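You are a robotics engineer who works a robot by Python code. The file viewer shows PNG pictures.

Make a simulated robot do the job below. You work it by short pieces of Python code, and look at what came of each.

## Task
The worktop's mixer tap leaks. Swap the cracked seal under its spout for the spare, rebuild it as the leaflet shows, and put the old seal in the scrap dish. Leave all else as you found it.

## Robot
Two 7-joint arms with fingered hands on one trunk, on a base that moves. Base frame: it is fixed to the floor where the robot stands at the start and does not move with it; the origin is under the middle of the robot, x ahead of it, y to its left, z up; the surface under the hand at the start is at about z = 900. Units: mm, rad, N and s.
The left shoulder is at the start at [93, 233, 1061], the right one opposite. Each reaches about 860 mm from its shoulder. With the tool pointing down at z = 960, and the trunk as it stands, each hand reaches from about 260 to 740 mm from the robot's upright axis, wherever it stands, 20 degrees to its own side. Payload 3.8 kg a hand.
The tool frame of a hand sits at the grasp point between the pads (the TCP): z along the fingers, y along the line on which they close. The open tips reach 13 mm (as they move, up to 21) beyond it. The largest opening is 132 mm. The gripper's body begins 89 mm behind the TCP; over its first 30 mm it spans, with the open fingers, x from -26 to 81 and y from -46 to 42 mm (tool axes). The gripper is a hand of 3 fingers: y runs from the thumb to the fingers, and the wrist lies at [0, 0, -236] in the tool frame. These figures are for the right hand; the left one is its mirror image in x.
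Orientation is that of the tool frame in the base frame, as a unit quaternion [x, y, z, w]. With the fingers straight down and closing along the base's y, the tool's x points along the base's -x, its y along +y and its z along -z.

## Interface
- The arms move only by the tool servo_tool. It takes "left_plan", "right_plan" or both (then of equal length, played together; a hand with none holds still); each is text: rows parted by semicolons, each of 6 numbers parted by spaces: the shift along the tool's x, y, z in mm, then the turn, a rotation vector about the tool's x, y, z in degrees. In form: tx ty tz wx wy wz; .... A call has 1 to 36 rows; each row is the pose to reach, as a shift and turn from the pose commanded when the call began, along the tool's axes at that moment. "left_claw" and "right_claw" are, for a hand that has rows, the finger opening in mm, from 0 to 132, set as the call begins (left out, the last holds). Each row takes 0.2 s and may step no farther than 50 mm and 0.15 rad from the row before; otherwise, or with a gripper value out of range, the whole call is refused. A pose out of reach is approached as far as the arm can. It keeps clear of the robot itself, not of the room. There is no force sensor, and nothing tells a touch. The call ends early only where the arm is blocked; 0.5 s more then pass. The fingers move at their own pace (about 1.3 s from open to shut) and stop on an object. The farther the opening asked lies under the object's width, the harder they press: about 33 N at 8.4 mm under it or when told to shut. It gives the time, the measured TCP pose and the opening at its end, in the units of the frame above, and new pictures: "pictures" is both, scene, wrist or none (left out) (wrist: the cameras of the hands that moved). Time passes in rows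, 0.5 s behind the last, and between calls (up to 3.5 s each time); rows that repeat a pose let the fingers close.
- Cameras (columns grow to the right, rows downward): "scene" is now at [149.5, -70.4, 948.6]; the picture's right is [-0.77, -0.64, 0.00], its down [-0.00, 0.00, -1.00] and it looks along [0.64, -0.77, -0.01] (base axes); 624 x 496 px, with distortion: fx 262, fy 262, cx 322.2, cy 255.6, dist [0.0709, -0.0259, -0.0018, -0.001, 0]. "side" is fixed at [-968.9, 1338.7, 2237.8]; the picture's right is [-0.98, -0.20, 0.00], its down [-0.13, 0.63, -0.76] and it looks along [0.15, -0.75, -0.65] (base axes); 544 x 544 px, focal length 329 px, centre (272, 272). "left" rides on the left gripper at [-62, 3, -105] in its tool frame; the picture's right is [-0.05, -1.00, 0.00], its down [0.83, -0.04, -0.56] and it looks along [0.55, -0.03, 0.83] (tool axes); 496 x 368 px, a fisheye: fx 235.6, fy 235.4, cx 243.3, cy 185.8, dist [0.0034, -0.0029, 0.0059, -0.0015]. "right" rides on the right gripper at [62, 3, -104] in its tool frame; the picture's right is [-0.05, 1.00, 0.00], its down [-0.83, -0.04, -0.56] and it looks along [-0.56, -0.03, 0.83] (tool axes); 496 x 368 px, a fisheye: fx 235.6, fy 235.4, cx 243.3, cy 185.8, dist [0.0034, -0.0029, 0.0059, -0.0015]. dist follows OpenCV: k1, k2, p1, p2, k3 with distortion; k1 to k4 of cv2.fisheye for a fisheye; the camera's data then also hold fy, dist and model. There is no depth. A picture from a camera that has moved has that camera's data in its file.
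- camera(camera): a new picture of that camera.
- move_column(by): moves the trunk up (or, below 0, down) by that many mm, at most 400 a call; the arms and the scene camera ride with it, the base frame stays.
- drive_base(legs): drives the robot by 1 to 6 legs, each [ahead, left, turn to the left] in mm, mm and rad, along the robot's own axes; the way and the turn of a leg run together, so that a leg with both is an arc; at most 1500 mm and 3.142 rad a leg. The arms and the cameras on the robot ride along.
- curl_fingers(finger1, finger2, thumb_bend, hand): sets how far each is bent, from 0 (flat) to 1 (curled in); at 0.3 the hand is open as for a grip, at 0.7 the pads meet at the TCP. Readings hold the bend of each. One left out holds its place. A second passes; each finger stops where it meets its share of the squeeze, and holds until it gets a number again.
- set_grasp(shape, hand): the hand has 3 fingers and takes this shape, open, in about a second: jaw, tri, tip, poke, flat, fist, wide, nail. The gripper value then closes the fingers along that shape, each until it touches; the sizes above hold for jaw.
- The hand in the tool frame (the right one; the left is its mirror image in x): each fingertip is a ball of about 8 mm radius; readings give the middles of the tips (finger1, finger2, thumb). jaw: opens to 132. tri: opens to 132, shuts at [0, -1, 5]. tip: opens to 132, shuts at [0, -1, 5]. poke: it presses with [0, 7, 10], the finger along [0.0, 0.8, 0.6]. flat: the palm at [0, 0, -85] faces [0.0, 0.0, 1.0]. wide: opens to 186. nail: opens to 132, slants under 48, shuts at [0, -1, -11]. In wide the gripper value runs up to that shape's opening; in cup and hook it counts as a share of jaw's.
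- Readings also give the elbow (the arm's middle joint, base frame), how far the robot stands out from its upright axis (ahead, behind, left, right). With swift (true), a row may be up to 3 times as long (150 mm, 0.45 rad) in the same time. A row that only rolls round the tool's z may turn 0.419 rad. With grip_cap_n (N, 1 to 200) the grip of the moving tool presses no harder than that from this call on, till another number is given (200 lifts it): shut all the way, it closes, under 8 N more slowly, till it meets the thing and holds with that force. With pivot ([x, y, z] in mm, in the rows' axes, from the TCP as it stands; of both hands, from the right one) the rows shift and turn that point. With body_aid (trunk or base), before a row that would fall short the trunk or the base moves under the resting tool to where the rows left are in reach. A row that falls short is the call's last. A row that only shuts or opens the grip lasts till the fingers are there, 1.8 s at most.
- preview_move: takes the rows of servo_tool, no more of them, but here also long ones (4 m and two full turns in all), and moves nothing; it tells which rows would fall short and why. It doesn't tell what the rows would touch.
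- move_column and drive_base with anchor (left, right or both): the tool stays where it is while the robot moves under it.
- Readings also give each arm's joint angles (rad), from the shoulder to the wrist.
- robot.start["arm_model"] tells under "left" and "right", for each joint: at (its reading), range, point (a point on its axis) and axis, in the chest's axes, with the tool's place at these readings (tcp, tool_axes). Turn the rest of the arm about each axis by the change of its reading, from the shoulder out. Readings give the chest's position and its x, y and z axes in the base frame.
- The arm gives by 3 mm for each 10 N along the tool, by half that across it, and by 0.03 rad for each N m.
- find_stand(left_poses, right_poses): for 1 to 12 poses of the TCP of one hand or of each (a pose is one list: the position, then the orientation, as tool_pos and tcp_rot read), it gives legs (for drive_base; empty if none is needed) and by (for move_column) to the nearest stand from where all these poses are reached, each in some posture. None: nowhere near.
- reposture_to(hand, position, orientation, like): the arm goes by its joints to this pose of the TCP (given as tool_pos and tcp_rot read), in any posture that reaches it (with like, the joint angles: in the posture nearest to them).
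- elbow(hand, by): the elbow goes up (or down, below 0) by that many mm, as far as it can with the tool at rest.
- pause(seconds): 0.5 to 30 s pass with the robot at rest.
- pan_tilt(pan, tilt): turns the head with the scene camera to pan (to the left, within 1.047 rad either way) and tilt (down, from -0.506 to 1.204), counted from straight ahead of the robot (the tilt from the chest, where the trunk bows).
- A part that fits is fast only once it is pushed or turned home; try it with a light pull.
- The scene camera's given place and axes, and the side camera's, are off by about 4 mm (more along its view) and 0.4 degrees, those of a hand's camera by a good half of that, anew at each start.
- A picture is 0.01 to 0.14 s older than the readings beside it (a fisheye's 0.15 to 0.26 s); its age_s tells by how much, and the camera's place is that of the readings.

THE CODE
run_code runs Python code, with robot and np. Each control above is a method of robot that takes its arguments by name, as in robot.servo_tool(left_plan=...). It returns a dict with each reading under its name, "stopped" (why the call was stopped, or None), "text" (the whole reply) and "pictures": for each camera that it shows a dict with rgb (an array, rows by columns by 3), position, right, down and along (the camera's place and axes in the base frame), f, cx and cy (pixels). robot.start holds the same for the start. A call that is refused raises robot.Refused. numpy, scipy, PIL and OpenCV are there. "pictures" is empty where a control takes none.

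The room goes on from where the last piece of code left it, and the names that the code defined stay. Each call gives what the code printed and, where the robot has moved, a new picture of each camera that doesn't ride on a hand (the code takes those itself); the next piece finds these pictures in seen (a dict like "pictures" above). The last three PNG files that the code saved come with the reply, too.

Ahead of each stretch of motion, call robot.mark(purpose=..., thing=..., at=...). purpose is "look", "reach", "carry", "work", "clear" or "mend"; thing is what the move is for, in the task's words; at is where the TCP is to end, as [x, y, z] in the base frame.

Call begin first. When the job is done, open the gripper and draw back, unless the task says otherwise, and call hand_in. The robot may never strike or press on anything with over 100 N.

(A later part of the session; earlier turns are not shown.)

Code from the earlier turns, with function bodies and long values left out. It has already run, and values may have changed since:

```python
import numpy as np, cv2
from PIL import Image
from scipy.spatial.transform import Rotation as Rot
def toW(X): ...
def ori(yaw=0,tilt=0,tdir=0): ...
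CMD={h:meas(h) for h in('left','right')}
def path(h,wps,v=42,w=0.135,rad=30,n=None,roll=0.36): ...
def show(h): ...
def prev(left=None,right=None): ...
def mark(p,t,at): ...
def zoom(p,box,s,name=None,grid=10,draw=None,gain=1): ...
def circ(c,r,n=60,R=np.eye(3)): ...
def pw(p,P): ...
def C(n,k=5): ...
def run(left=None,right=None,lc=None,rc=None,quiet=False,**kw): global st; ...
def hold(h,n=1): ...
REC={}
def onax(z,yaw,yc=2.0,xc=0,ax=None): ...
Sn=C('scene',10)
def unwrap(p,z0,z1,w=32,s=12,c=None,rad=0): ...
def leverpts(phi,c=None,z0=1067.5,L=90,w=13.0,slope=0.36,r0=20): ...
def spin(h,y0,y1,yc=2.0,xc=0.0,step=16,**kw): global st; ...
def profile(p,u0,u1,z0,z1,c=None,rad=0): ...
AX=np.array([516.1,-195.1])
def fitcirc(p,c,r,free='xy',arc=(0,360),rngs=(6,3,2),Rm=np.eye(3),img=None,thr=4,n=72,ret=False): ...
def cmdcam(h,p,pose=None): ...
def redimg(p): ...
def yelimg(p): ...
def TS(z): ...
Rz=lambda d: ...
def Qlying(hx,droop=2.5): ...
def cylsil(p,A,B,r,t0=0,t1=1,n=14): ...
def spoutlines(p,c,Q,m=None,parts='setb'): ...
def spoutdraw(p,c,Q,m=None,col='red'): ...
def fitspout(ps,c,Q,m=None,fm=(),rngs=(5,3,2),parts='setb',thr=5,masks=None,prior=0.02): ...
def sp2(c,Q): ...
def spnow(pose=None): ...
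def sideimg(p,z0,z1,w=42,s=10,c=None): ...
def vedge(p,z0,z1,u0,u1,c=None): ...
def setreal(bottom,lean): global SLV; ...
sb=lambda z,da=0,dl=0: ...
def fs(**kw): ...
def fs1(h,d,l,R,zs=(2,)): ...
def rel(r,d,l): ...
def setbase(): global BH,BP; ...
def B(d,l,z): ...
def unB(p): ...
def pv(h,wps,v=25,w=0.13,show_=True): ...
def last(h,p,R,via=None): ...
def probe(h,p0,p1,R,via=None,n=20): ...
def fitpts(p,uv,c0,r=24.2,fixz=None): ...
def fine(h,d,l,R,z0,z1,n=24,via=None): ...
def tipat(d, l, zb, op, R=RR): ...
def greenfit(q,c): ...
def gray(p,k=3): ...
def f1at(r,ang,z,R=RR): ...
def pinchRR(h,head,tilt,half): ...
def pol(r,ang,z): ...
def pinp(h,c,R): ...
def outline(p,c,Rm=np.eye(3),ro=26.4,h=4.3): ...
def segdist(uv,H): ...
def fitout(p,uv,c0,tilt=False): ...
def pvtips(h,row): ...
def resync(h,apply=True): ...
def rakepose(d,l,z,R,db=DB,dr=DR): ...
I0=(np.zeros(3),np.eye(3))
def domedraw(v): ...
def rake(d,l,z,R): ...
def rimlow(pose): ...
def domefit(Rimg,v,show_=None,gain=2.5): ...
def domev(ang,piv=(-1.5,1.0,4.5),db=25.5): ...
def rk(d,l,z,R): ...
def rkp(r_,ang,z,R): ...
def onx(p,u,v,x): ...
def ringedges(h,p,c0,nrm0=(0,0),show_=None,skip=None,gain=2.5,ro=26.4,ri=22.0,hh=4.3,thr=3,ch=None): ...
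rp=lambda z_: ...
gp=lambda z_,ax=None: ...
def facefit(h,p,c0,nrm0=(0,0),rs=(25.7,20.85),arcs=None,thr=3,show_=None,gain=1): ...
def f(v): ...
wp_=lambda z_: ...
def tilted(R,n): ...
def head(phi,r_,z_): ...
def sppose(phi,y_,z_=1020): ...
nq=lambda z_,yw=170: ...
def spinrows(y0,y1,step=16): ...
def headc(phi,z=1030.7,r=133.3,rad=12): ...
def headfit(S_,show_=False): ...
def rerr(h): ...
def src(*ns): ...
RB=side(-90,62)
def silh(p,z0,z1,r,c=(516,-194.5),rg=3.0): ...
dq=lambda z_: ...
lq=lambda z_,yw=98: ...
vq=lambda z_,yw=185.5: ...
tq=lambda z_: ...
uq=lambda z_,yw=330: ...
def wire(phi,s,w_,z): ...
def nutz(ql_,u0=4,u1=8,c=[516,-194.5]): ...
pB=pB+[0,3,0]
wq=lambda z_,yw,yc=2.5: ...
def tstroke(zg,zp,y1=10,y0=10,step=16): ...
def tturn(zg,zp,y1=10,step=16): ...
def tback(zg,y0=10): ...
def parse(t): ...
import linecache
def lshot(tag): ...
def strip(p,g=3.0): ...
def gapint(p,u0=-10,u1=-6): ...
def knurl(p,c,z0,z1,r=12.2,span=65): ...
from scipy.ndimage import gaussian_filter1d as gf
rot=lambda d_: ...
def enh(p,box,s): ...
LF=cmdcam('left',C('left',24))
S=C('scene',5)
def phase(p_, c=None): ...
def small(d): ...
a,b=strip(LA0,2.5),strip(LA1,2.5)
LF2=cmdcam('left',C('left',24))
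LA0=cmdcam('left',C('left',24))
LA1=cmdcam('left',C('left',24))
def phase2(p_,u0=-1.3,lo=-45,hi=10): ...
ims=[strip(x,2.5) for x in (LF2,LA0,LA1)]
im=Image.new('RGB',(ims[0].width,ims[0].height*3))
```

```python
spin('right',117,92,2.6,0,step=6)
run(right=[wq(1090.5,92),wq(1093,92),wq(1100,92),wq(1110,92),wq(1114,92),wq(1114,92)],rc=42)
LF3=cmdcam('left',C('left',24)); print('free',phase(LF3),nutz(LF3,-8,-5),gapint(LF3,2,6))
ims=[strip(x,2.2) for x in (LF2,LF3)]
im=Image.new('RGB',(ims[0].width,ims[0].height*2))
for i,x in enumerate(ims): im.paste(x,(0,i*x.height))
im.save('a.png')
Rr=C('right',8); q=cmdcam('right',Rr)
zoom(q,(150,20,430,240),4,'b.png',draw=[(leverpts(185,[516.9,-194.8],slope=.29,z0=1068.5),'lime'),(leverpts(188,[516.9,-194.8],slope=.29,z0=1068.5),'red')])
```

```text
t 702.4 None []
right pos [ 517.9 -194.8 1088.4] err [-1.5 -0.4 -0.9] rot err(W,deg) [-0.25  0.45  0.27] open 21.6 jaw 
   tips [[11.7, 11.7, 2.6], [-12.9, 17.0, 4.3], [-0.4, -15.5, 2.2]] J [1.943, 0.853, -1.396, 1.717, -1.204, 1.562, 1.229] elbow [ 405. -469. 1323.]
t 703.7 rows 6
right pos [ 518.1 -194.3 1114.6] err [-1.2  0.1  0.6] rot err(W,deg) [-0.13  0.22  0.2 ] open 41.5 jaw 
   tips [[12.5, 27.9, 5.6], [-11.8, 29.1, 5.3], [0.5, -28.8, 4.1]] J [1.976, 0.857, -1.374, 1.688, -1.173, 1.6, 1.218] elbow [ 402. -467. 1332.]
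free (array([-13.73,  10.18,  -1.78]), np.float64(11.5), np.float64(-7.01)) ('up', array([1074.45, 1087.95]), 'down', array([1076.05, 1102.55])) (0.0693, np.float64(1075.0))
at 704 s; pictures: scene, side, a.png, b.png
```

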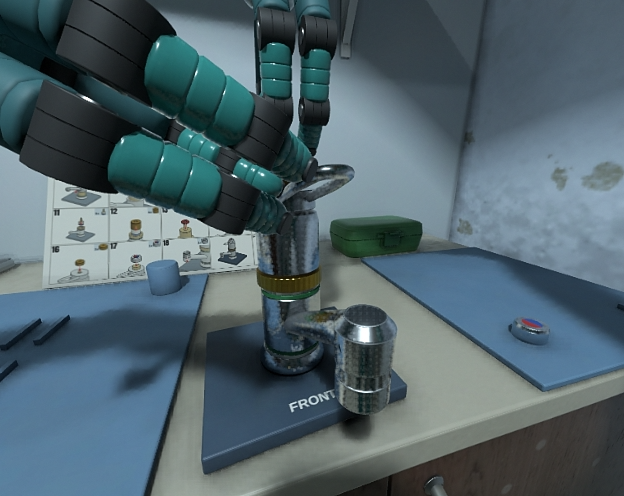

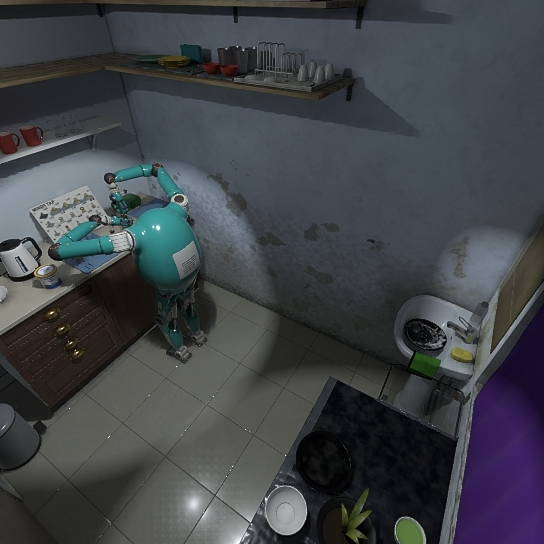

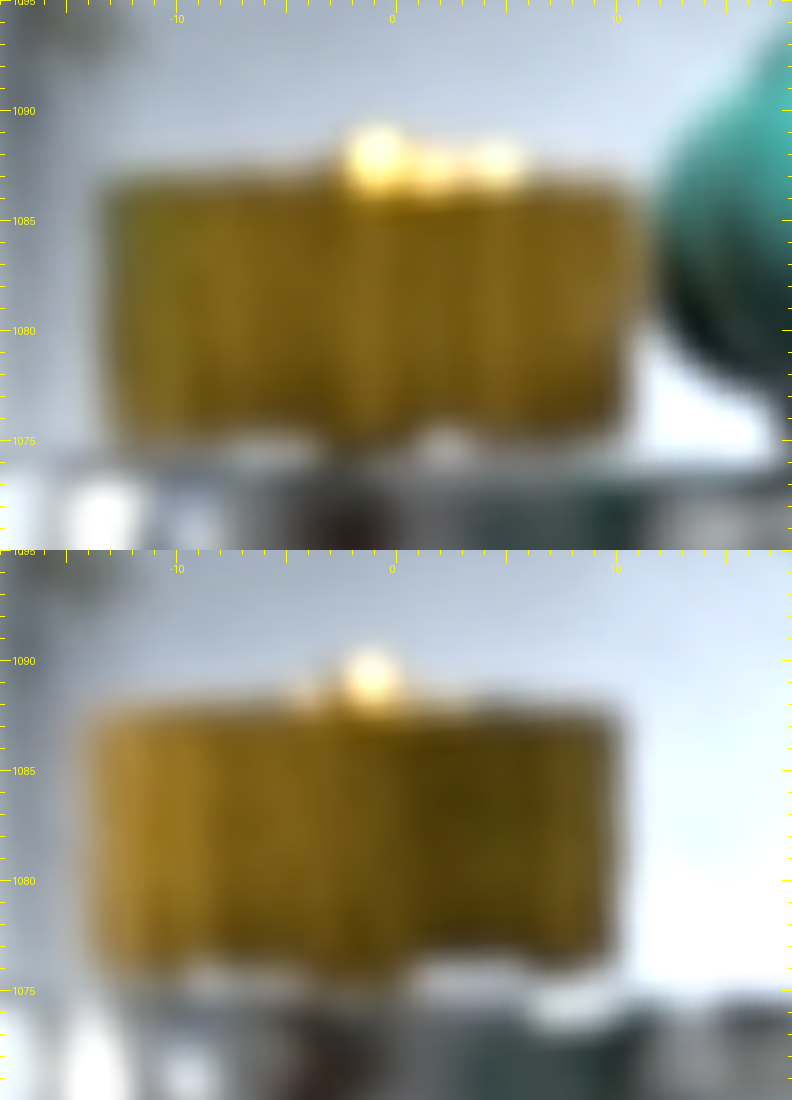

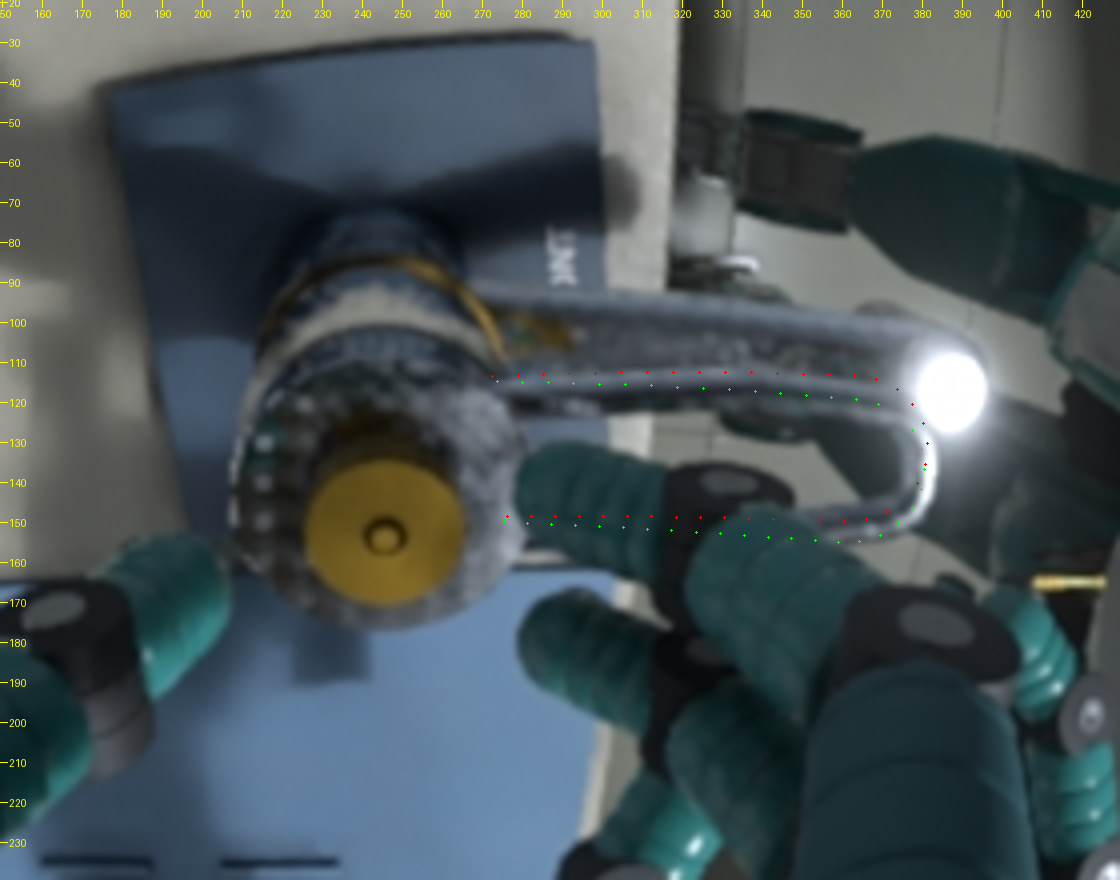

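```python
cp=np.array([480,-457.]); cq=lambda z_,yw=180:onax(z_,yw,2.0,0,cp)
mark('reach','index cap',cq(921)[0])
PL=path('left',[(pB+[2,15,2],RB),(np.array([448,-95,1100.]),RB)],v=20)
PR=path('right',[(np.array([517,-240,1128.]),ori(100)),(np.array([492,-410,1060.]),ori(155)),cq(975),cq(957)],v=36,rad=40)+[cq(955)]
prev(PL,PR); run(left=PL,right=PR)
S=C('scene',16); Rr=C('right',8); q=cmdcam('right',Rr)
a=unwrap(S,1065,1100,w=30,s=14,c=[516,-194.5]); b=unwrap(Sn,1065,1100,w=30,s=14,c=AX)
im=Image.new('RGB',(a.width*2,a.height)); im.paste(a,(0,0)); im.paste(b,(a.width,0)); im.save('a.png')
a=zoom(q,(195,90,295,190),8,draw=[(circ([*cp,924.4],15.5),'lime')]); b=zoom(REC['cap_pick']['R'],(195,120,295,220),8)
im=Image.new('RGB',(a.width*2,a.height)); im.paste(a,(0,0)); im.paste(b,(a.width,0)); im.save('b.png')
```

```text
15 rows: every row is in reach
left fingertips at the last pose, as now bent (base frame): [[366.0, -236.0, 1087.0], [363.0, -247.0, 1108.0], [408.0, -257.0, 1098.0]]
right fingertips at the last pose, as now bent (base frame): [[293.0, -624.0, 950.0], [270.0, -617.0, 950.0], [302.0, -566.0, 951.0]]
t 706.9 rows 15
left pos [ 446.3  -94.9 1100.6] err [-1.7  0.1  0.6] rot err(W,deg) [-0.04 -0.23  0.05] open 29.0 jaw 
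   tips [[-12.4, 23.0, 5.2], [11.5, 21.9, 5.5], [-0.3, -23.5, 3.9]] J [1.096, 1.269, -0.785, 2.222, -1.012, 0.733, 0.953] elbow [ 305.  374. 1170.]
right pos [ 479.8 -454.2  955. ] err [-0.2  0.8  0. ] rot err(W,deg) [0.23 0.04 0.06] open 41.5 jaw 
   tips [[12.5, 27.9, 5.6], [-11.2, 29.4, 6.1], [0.2, -30.1, 4.7]] J [1.433, 1.538, -1.367, 2.07, -1.464, 1.349, -0.731] elbow [ 264. -653. 1252.]
at 707 s; pictures: scene, side, a.png, b.png
```

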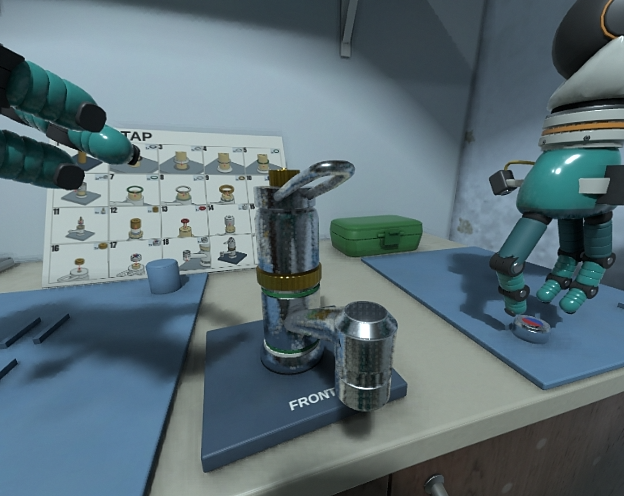

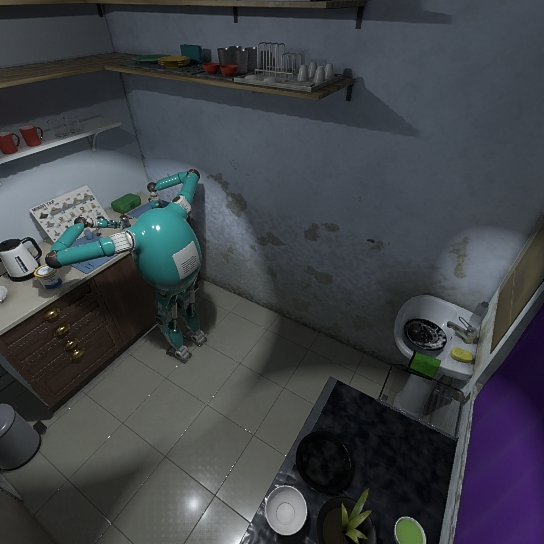

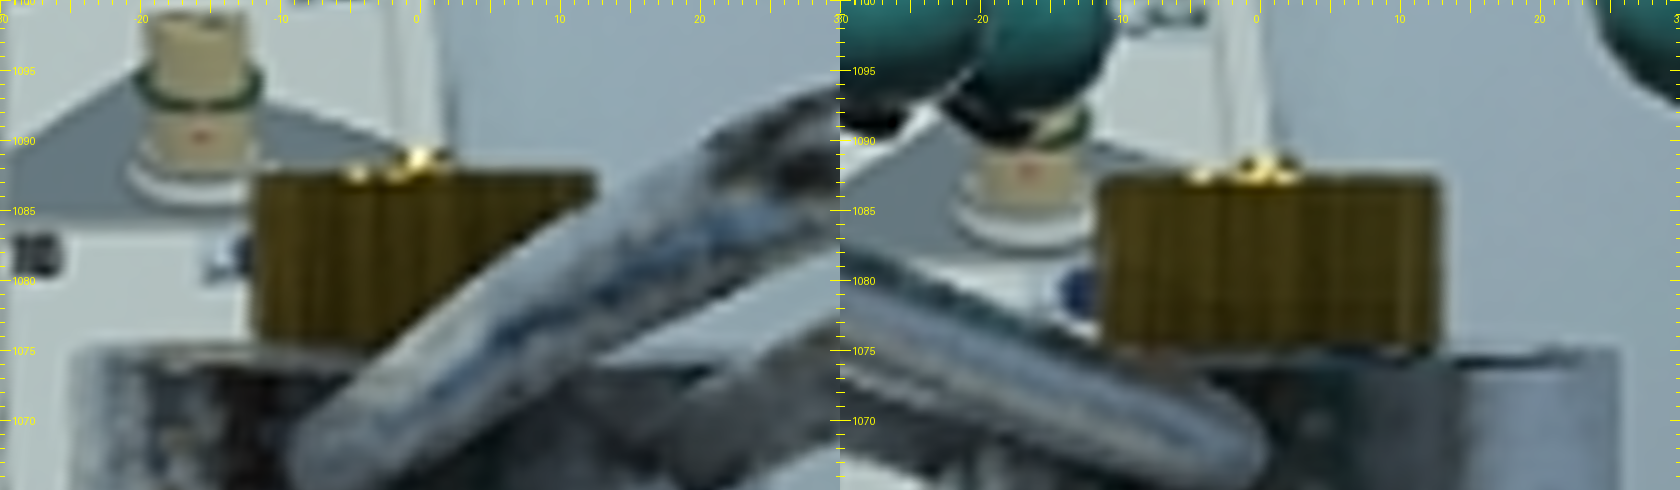

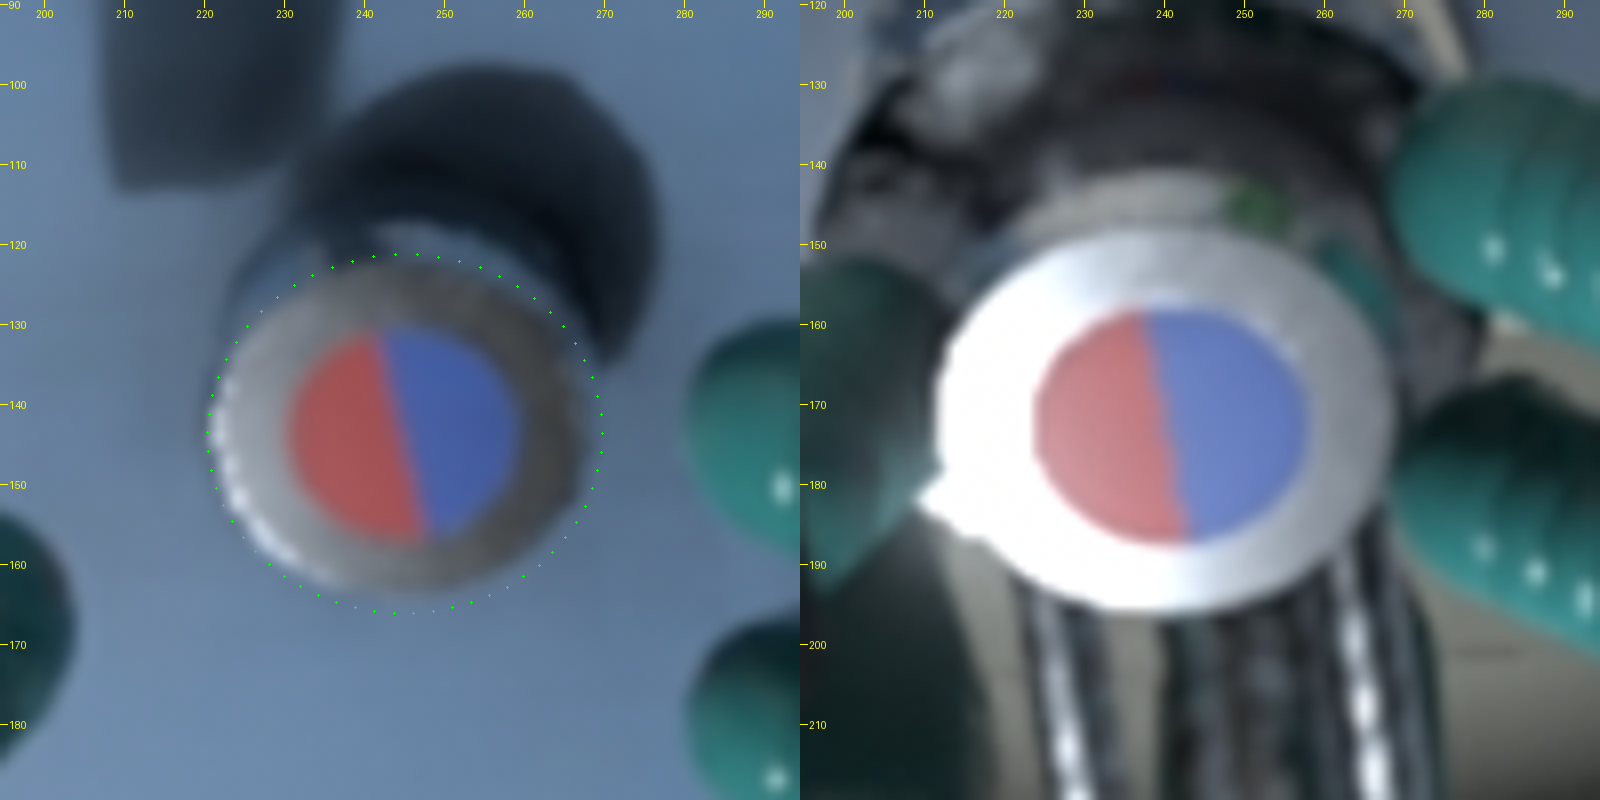

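```python
def capline(qq_,c,z):
    g=np.arange(-7,7.01,.2); X,Y=np.meshgrid(g,g); m=X**2+Y**2<49
    P=np.stack([c[0]+X,c[1]+Y,0*X+z],-1); uv=pw(qq_,P).astype(np.float32)
    im=cv2.remap(qq_['rgb'].astype(np.float32),uv[...,0],uv[...,1],cv2.INTER_LINEAR); d=im[...,0]-im[...,2]; s=np.tanh((d-np.median(d[m].clip(np.percentile(d[m],20),np.percentile(d[m],80)))*0-(np.percentile(d[m],20)+np.percentile(d[m],80))/2)/8)
    v=np.array([(s*X)[m].sum(),(s*Y)[m].sum()]); return round(np.degrees(np.arctan2(v[1],v[0])),1)
cn=fitcirc(q,[*cp,924.4],9,free='xyr',thr=3,img=None); print(cn, fitcirc(q,[*cp,924.4],14,free='xyr',thr=3))
qo=cmdcam('right',REC['cap_pick']['R'],REC['cap_pick']['cmd']); co=fitcirc(qo,[516,-195,1093.3],9,free='xyr',thr=3); print(co)
print('red side toward',capline(q,cn[0],924.4),capline(qo,co[0],1093.3))
zoom(qo,(190,130,310,310),5,'a.png',draw=[(leverpts(185,co[0][:2],slope=.29,z0=1068.5),'lime')])
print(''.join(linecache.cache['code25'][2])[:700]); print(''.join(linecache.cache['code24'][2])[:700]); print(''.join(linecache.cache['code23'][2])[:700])
```

```text
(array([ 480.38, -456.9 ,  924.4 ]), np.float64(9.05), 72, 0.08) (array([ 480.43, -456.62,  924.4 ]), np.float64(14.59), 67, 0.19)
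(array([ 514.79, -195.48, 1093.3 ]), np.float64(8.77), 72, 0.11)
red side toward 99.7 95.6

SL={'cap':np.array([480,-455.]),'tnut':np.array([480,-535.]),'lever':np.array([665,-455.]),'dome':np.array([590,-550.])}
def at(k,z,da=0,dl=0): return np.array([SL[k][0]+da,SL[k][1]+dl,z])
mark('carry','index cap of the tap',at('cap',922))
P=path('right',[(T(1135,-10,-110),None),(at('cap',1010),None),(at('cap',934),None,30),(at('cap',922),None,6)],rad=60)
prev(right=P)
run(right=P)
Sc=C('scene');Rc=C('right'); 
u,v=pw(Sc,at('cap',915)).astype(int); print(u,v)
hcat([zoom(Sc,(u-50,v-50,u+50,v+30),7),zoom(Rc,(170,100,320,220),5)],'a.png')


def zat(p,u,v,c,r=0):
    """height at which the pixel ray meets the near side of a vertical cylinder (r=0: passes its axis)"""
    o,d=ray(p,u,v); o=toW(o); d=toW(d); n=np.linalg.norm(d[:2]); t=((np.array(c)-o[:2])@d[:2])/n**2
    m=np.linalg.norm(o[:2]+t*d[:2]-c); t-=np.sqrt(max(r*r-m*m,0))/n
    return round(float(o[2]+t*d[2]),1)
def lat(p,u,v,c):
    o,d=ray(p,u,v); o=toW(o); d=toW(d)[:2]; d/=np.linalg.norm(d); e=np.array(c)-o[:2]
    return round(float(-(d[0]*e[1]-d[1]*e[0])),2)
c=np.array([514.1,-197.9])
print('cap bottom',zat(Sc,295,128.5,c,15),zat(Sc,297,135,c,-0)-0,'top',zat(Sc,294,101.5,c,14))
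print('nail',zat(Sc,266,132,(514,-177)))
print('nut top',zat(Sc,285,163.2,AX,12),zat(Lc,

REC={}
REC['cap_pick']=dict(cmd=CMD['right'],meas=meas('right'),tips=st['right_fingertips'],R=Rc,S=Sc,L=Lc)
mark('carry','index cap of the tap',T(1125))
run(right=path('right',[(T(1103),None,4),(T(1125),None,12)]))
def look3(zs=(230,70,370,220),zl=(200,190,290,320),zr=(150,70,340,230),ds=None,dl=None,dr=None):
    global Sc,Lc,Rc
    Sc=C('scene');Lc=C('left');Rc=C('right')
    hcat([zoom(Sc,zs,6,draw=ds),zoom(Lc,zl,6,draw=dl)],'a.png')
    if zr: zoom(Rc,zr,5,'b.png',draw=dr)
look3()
at 707 s; pictures: a.png
```

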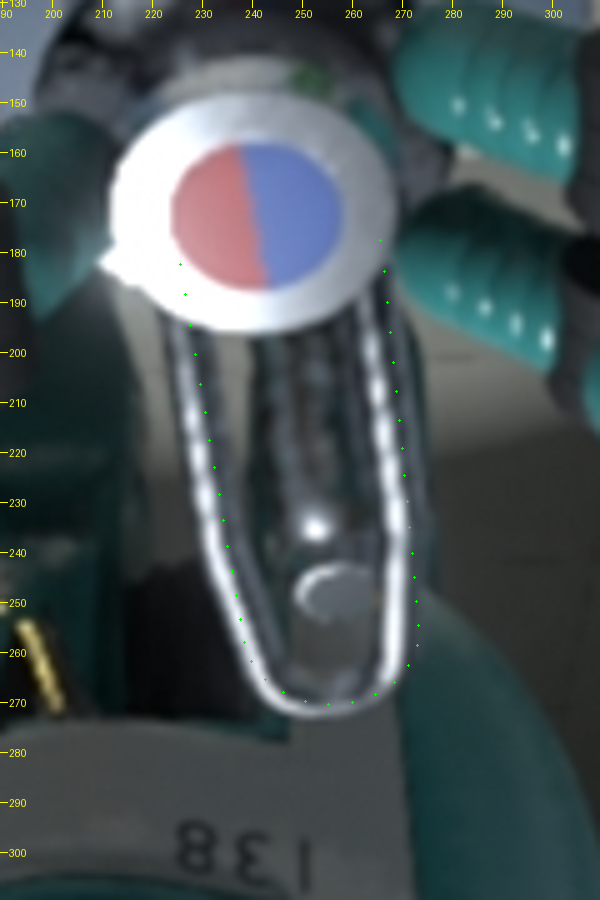

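```python
cp=np.array([480.4,-456.8])
run(right=[cq(z) for z in (949,938,929,924.5,923.2)],quiet=True)
run(right=[cq(923)]*4,rc=21)
Rr=C('right',6); qq=cmdcam('right',Rr,I0); ch=fitcirc(qq,[0,2,-2],9,free='xyr',thr=3); print(ch,fitcirc(qq,[0,2,-2],9,free='xyz',thr=3))
mark('carry','index cap',[516.9,-194.6,1092])
AXC=np.array([516.8,-194.6]); offC=[0.0,float(ch[0][1])]
kq=lambda z_,yw=177:onax(z_,yw,offC[1],offC[0],AXC)
P=[cq(925),cq(932)]; p0=CMD['right']; CMD['right']=P[-1]
P+=path('right',[(np.array([481,-452,985.]),ori(180)),(np.array([500,-340,1105.]),ori(178)),(np.array([515,-230,1128.]),ori(177)),kq(1120)],v=34,rad=40)+[kq(1112),kq(1108.3),kq(1108)]
CMD['right']=p0
run(right=P)
Rr=C('right',6); qq=cmdcam('right',Rr,I0); print(fitcirc(qq,[0,2,-2],9,free='xyr',thr=3))
S=C('scene',8); L=C('left',8); ql=cmdcam('left',L)
a=unwrap(S,1065,1120,w=30,s=14,c=[516,-194.5]); b=unwrap(ql,1065,1120,w=30,s=14,c=[516,-194.5])
im=Image.new('RGB',(a.width*2,a.height)); im.paste(a,(0,0)); im.paste(b,(a.width,0)); im.save('a.png')
zoom(Rr,(190,100,310,220),8,'b.png')
```

```text
t 710.1 rows 4
right pos [ 479.1 -454.1  922.8] err [-1.3  0.7 -0.2] rot err(W,deg) [ 0.23  0.04 -0.05] open 29.2 jaw 
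   tips [[12.3, 19.2, 3.3], [-11.8, 18.7, 3.8], [0.2, -17.6, 2.1]] J [1.375, 1.508, -1.388, 2.063, -1.525, 1.293, -0.716] elbow [ 272. -651. 1240.]
(array([-1.42,  3.19, -2.  ]), np.float64(9.24), 72, 0.17) (array([ 0.18,  3.2 , -4.69]), 9, 72, 0.17)
t 713.8 rows 17
right pos [ 515.9 -190.2 1108. ] err [-1.1  1.2  0. ] rot err(W,deg) [0.   0.   0.27] open 27.7 jaw 
   tips [[12.3, 19.2, 3.3], [-11.8, 18.7, 3.8], [0.5, -19.5, 1.7]] J [1.892, 0.834, -1.26, 1.705, -1.239, 1.663, -0.22] elbow [ 409. -467. 1307.]
(array([-0.74,  3.13, -2.  ]), np.float64(8.98), 72, 0.14)
at 714 s; pictures: scene, side, a.png, b.png
```

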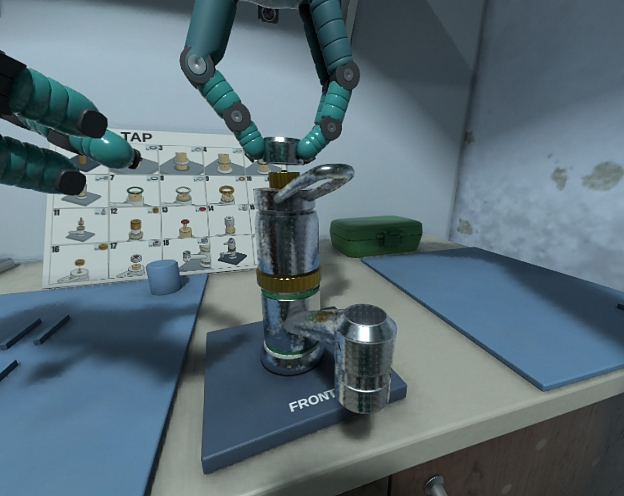

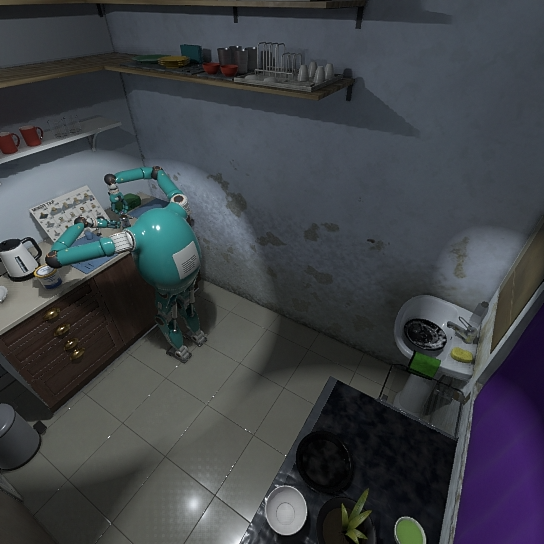

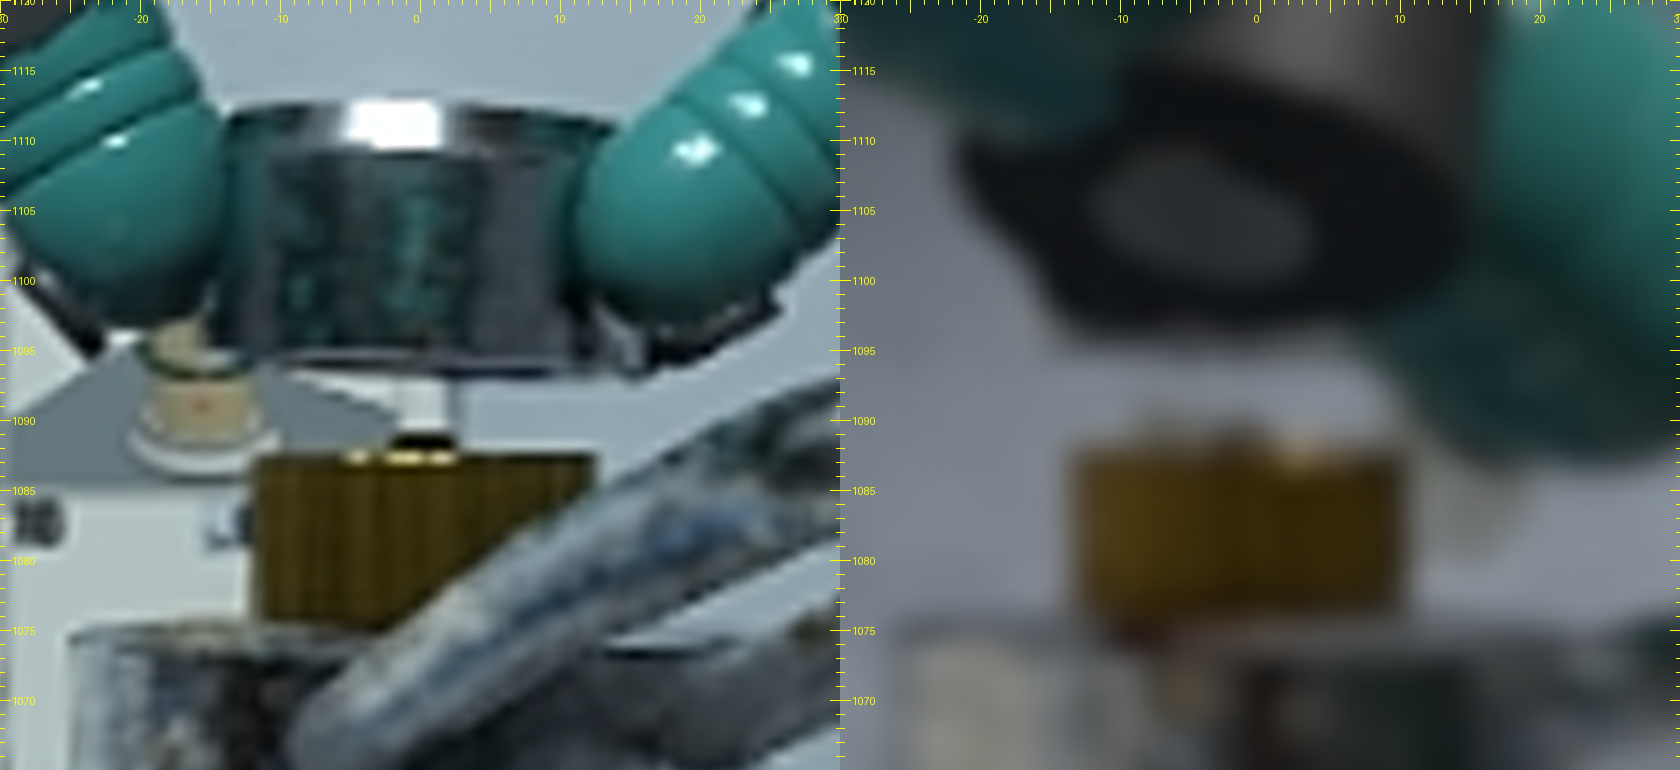

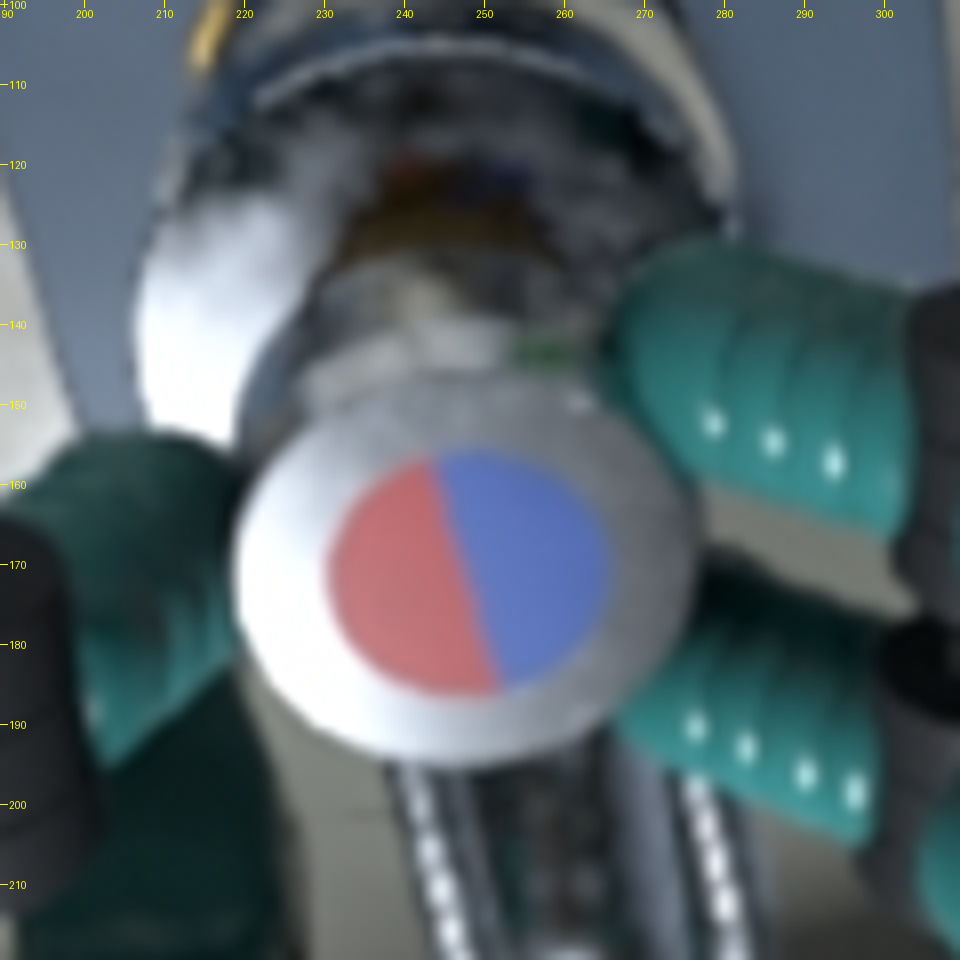

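```python
q=cmdcam('right',Rr)
print('cap',fitcirc(q,[*AXC,1111.4],8.9,free='xy',thr=3),fitcirc(q,[*AXC,1111.4],14.5,free='xyr',thr=3))
print('hub',fitcirc(q,[*AXC,1075.3],24.5,free='xy',arc=(-60,110),thr=3,rngs=(3,2,2)))
print(silh(S,1078,1085,12.2,rg=2),silh(S,1094.5,1096.5,15.5,rg=2))
zoom(q,(195,95,300,200),9,'a.png',draw=[(circ([*AXC,1075.3],24.5),'red'),(circ([*AXC,1075.3],12.2),'yellow'),(circ([*AXC,1111.4],8.9),'lime'),(circ([*AXC,1094],15.5),'cyan')],gain=1.3)
```

```text
cap (array([ 516.88, -194.55, 1111.4 ]), 8.9, 72, 0.13) (array([ 516.98, -194.28, 1111.4 ]), np.float64(14.49), 64, 0.23)
hub (array([ 516.67, -193.28, 1075.3 ]), 24.5, 57, 0.13)
(array([-12.47,  10.22,  -1.13]), array([-0.16, -0.99])) (array([-15.24,  15.94,   0.35]), array([-0.16, -0.99]))
at 714 s; pictures: a.png
```

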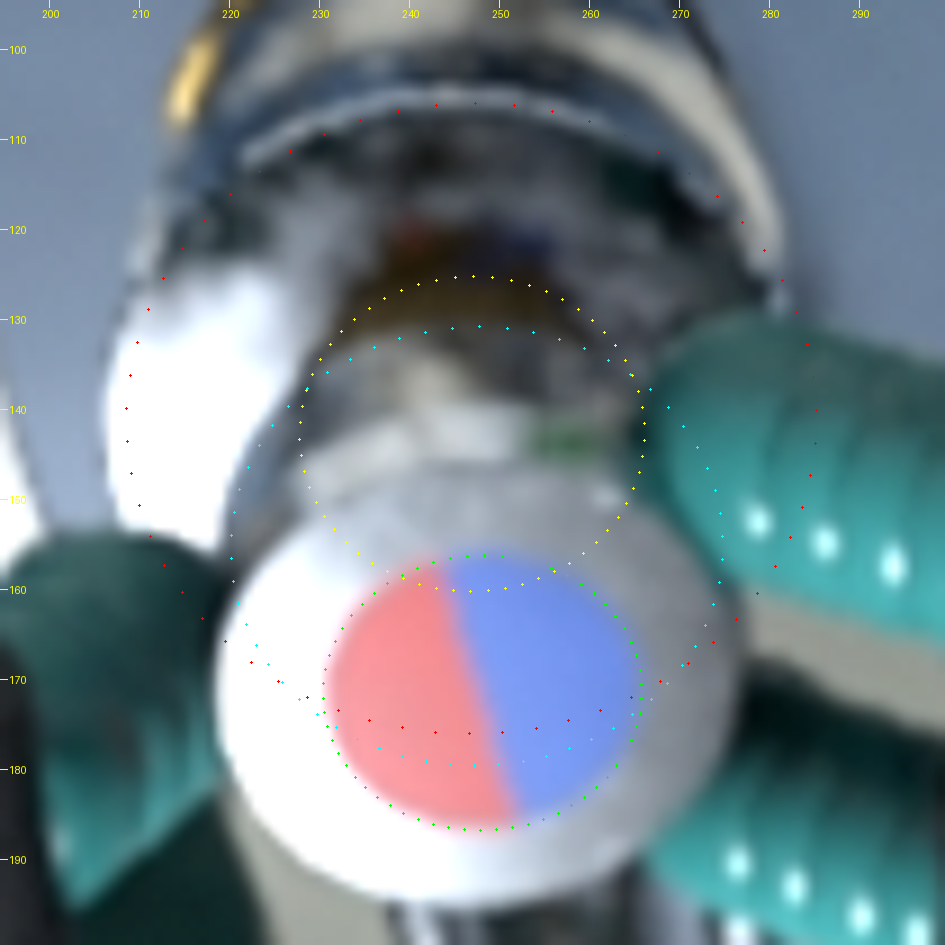

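```python
AXC=AXC+[0,0.15]
run(right=[kq(z) for z in (1106,1103.5,1101.5,1099.5,1097,1094.5,1092,1090.3,1089.3,1089.2)])
S=C('scene',8); L=C('left',8); ql=cmdcam('left',L); Rr=C('right',6); qq=cmdcam('right',Rr,I0); print(fitcirc(qq,[0,2,-2],9,free='xyr',thr=3))
a=unwrap(S,1065,1110,w=30,s=14,c=[516,-194.5]); b=unwrap(ql,1065,1110,w=30,s=14,c=[516,-194.5])
im=Image.new('RGB',(a.width*2,a.height)); im.paste(a,(0,0)); im.paste(b,(a.width,0)); im.save('a.png')
unwrap(REC['cap_pick']['S'],1065,1110,w=30,s=14,c=AX).save('b.png')
```

```text
t 716.1 rows 10
right pos [ 516.1 -191.4 1090.8] err [-0.8 -0.2  1.6] rot err(W,deg) [-0.02  0.11  0.27] open 27.7 jaw 
   tips [[12.3, 19.2, 3.3], [-11.8, 18.7, 3.8], [0.5, -19.5, 1.7]] J [1.862, 0.833, -1.274, 1.728, -1.267, 1.635, -0.209] elbow [ 413. -471. 1299.]
(array([-0.72,  3.04, -2.  ]), np.float64(9.0), 72, 0.12)
at 716 s; pictures: scene, side, a.png, b.png
```

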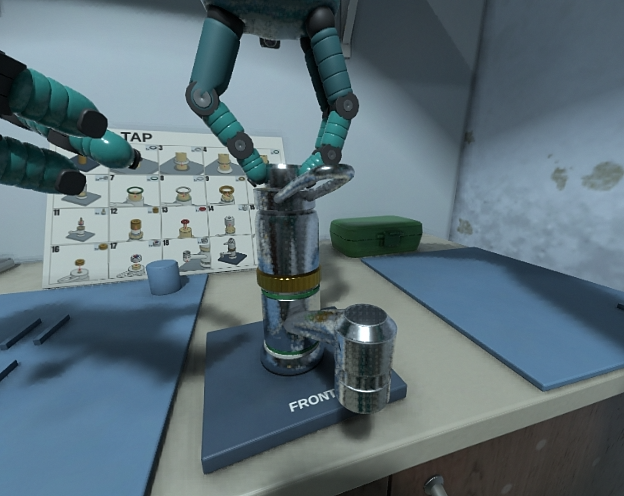

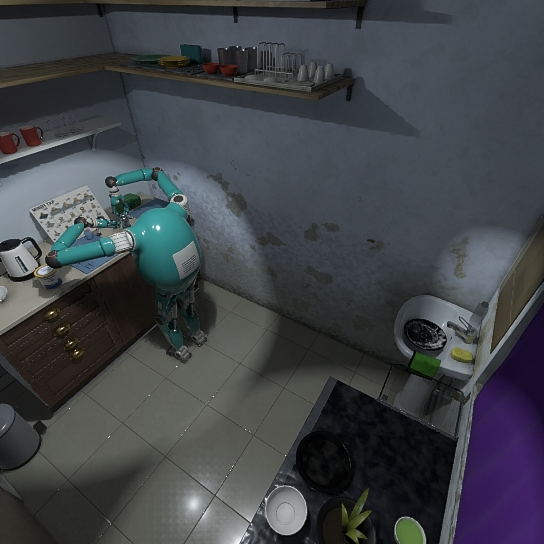

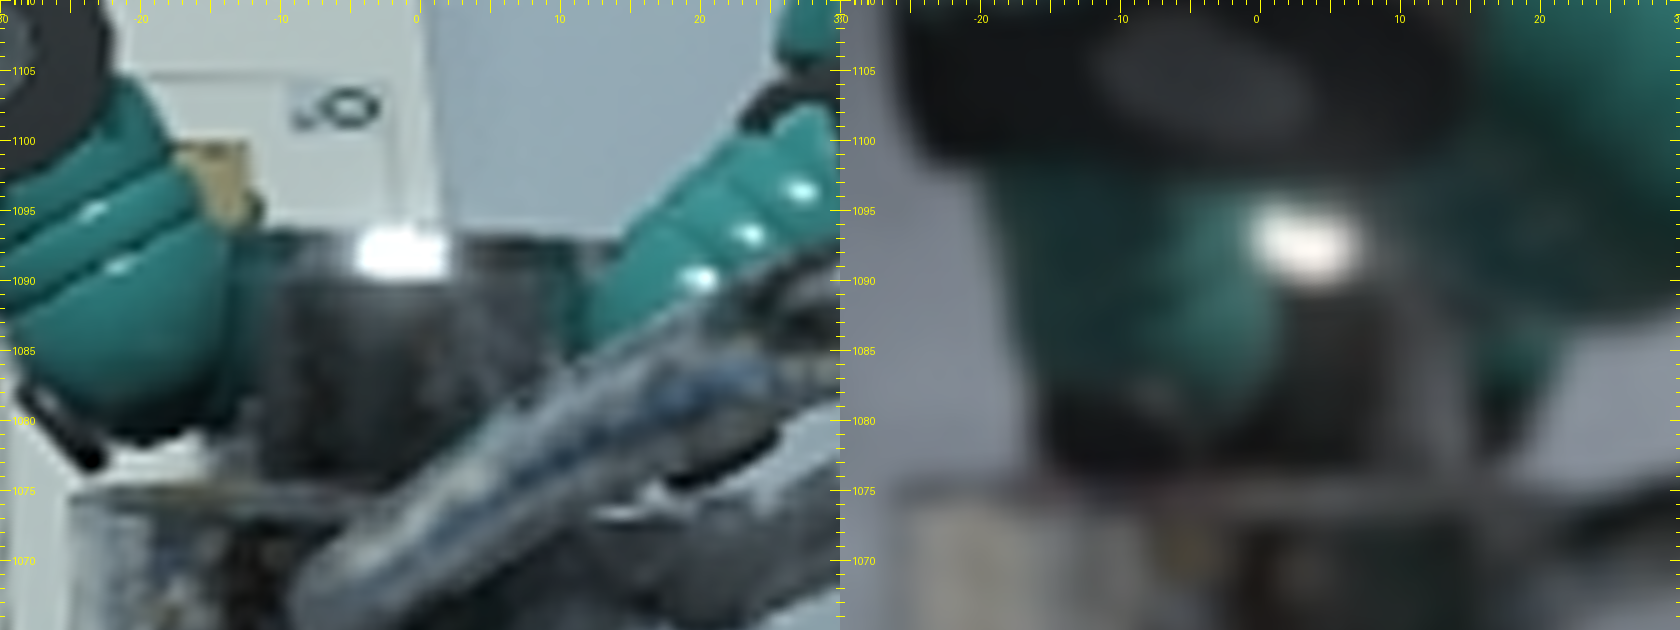

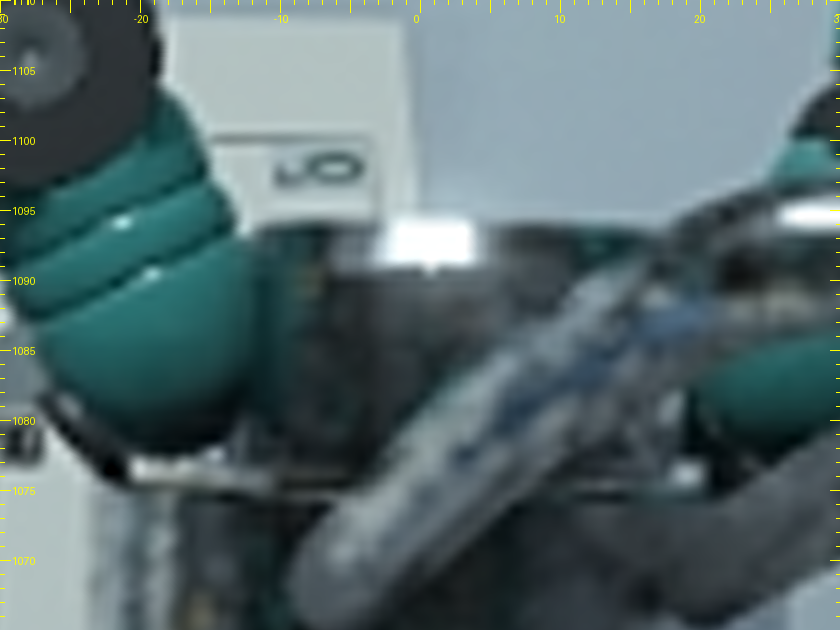

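```python
mark('work','index cap',[516.8,-191,1100.5])
pq_=lambda z_:onax(z_,177,3.5,0,AXC)
run(right=[kq(1090.3),kq(1092),pq_(1100),pq_(1109),pq_(1113)],rc=38,quiet=True)
S=C('scene',8); a=unwrap(S,1065,1110,w=30,s=14,c=[516,-194.5])
run(right=[pq_(1113),pq_(1113),pq_(1111),pq_(1107.5),pq_(1104),pq_(1101.5),pq_(1100),pq_(1100)],rc=0)
S=C('scene',8); b=unwrap(S,1065,1110,w=30,s=14,c=[516,-194.5])
im=Image.new('RGB',(a.width*2,a.height)); im.paste(a,(0,0)); im.paste(b,(a.width,0)); im.save('a.png')
Rr=C('right',4); zoom(Rr,(190,100,310,220),8,'b.png')
```

```text
t 720.9 rows 8
right pos [ 516.2 -191.1 1104.4] err [-0.8 -0.1  4.4] rot err(W,deg) [0.   0.   0.27] open 0.0 jaw 
   tips [[12.1, -0.4, 1.4], [-11.8, -3.4, 2.1], [0.5, 1.7, 0.3]] J [1.902, 0.84, -1.281, 1.712, -1.236, 1.644, -0.22] elbow [ 410. -469. 1307.]
at 721 s; pictures: scene, side, a.png, b.png
```

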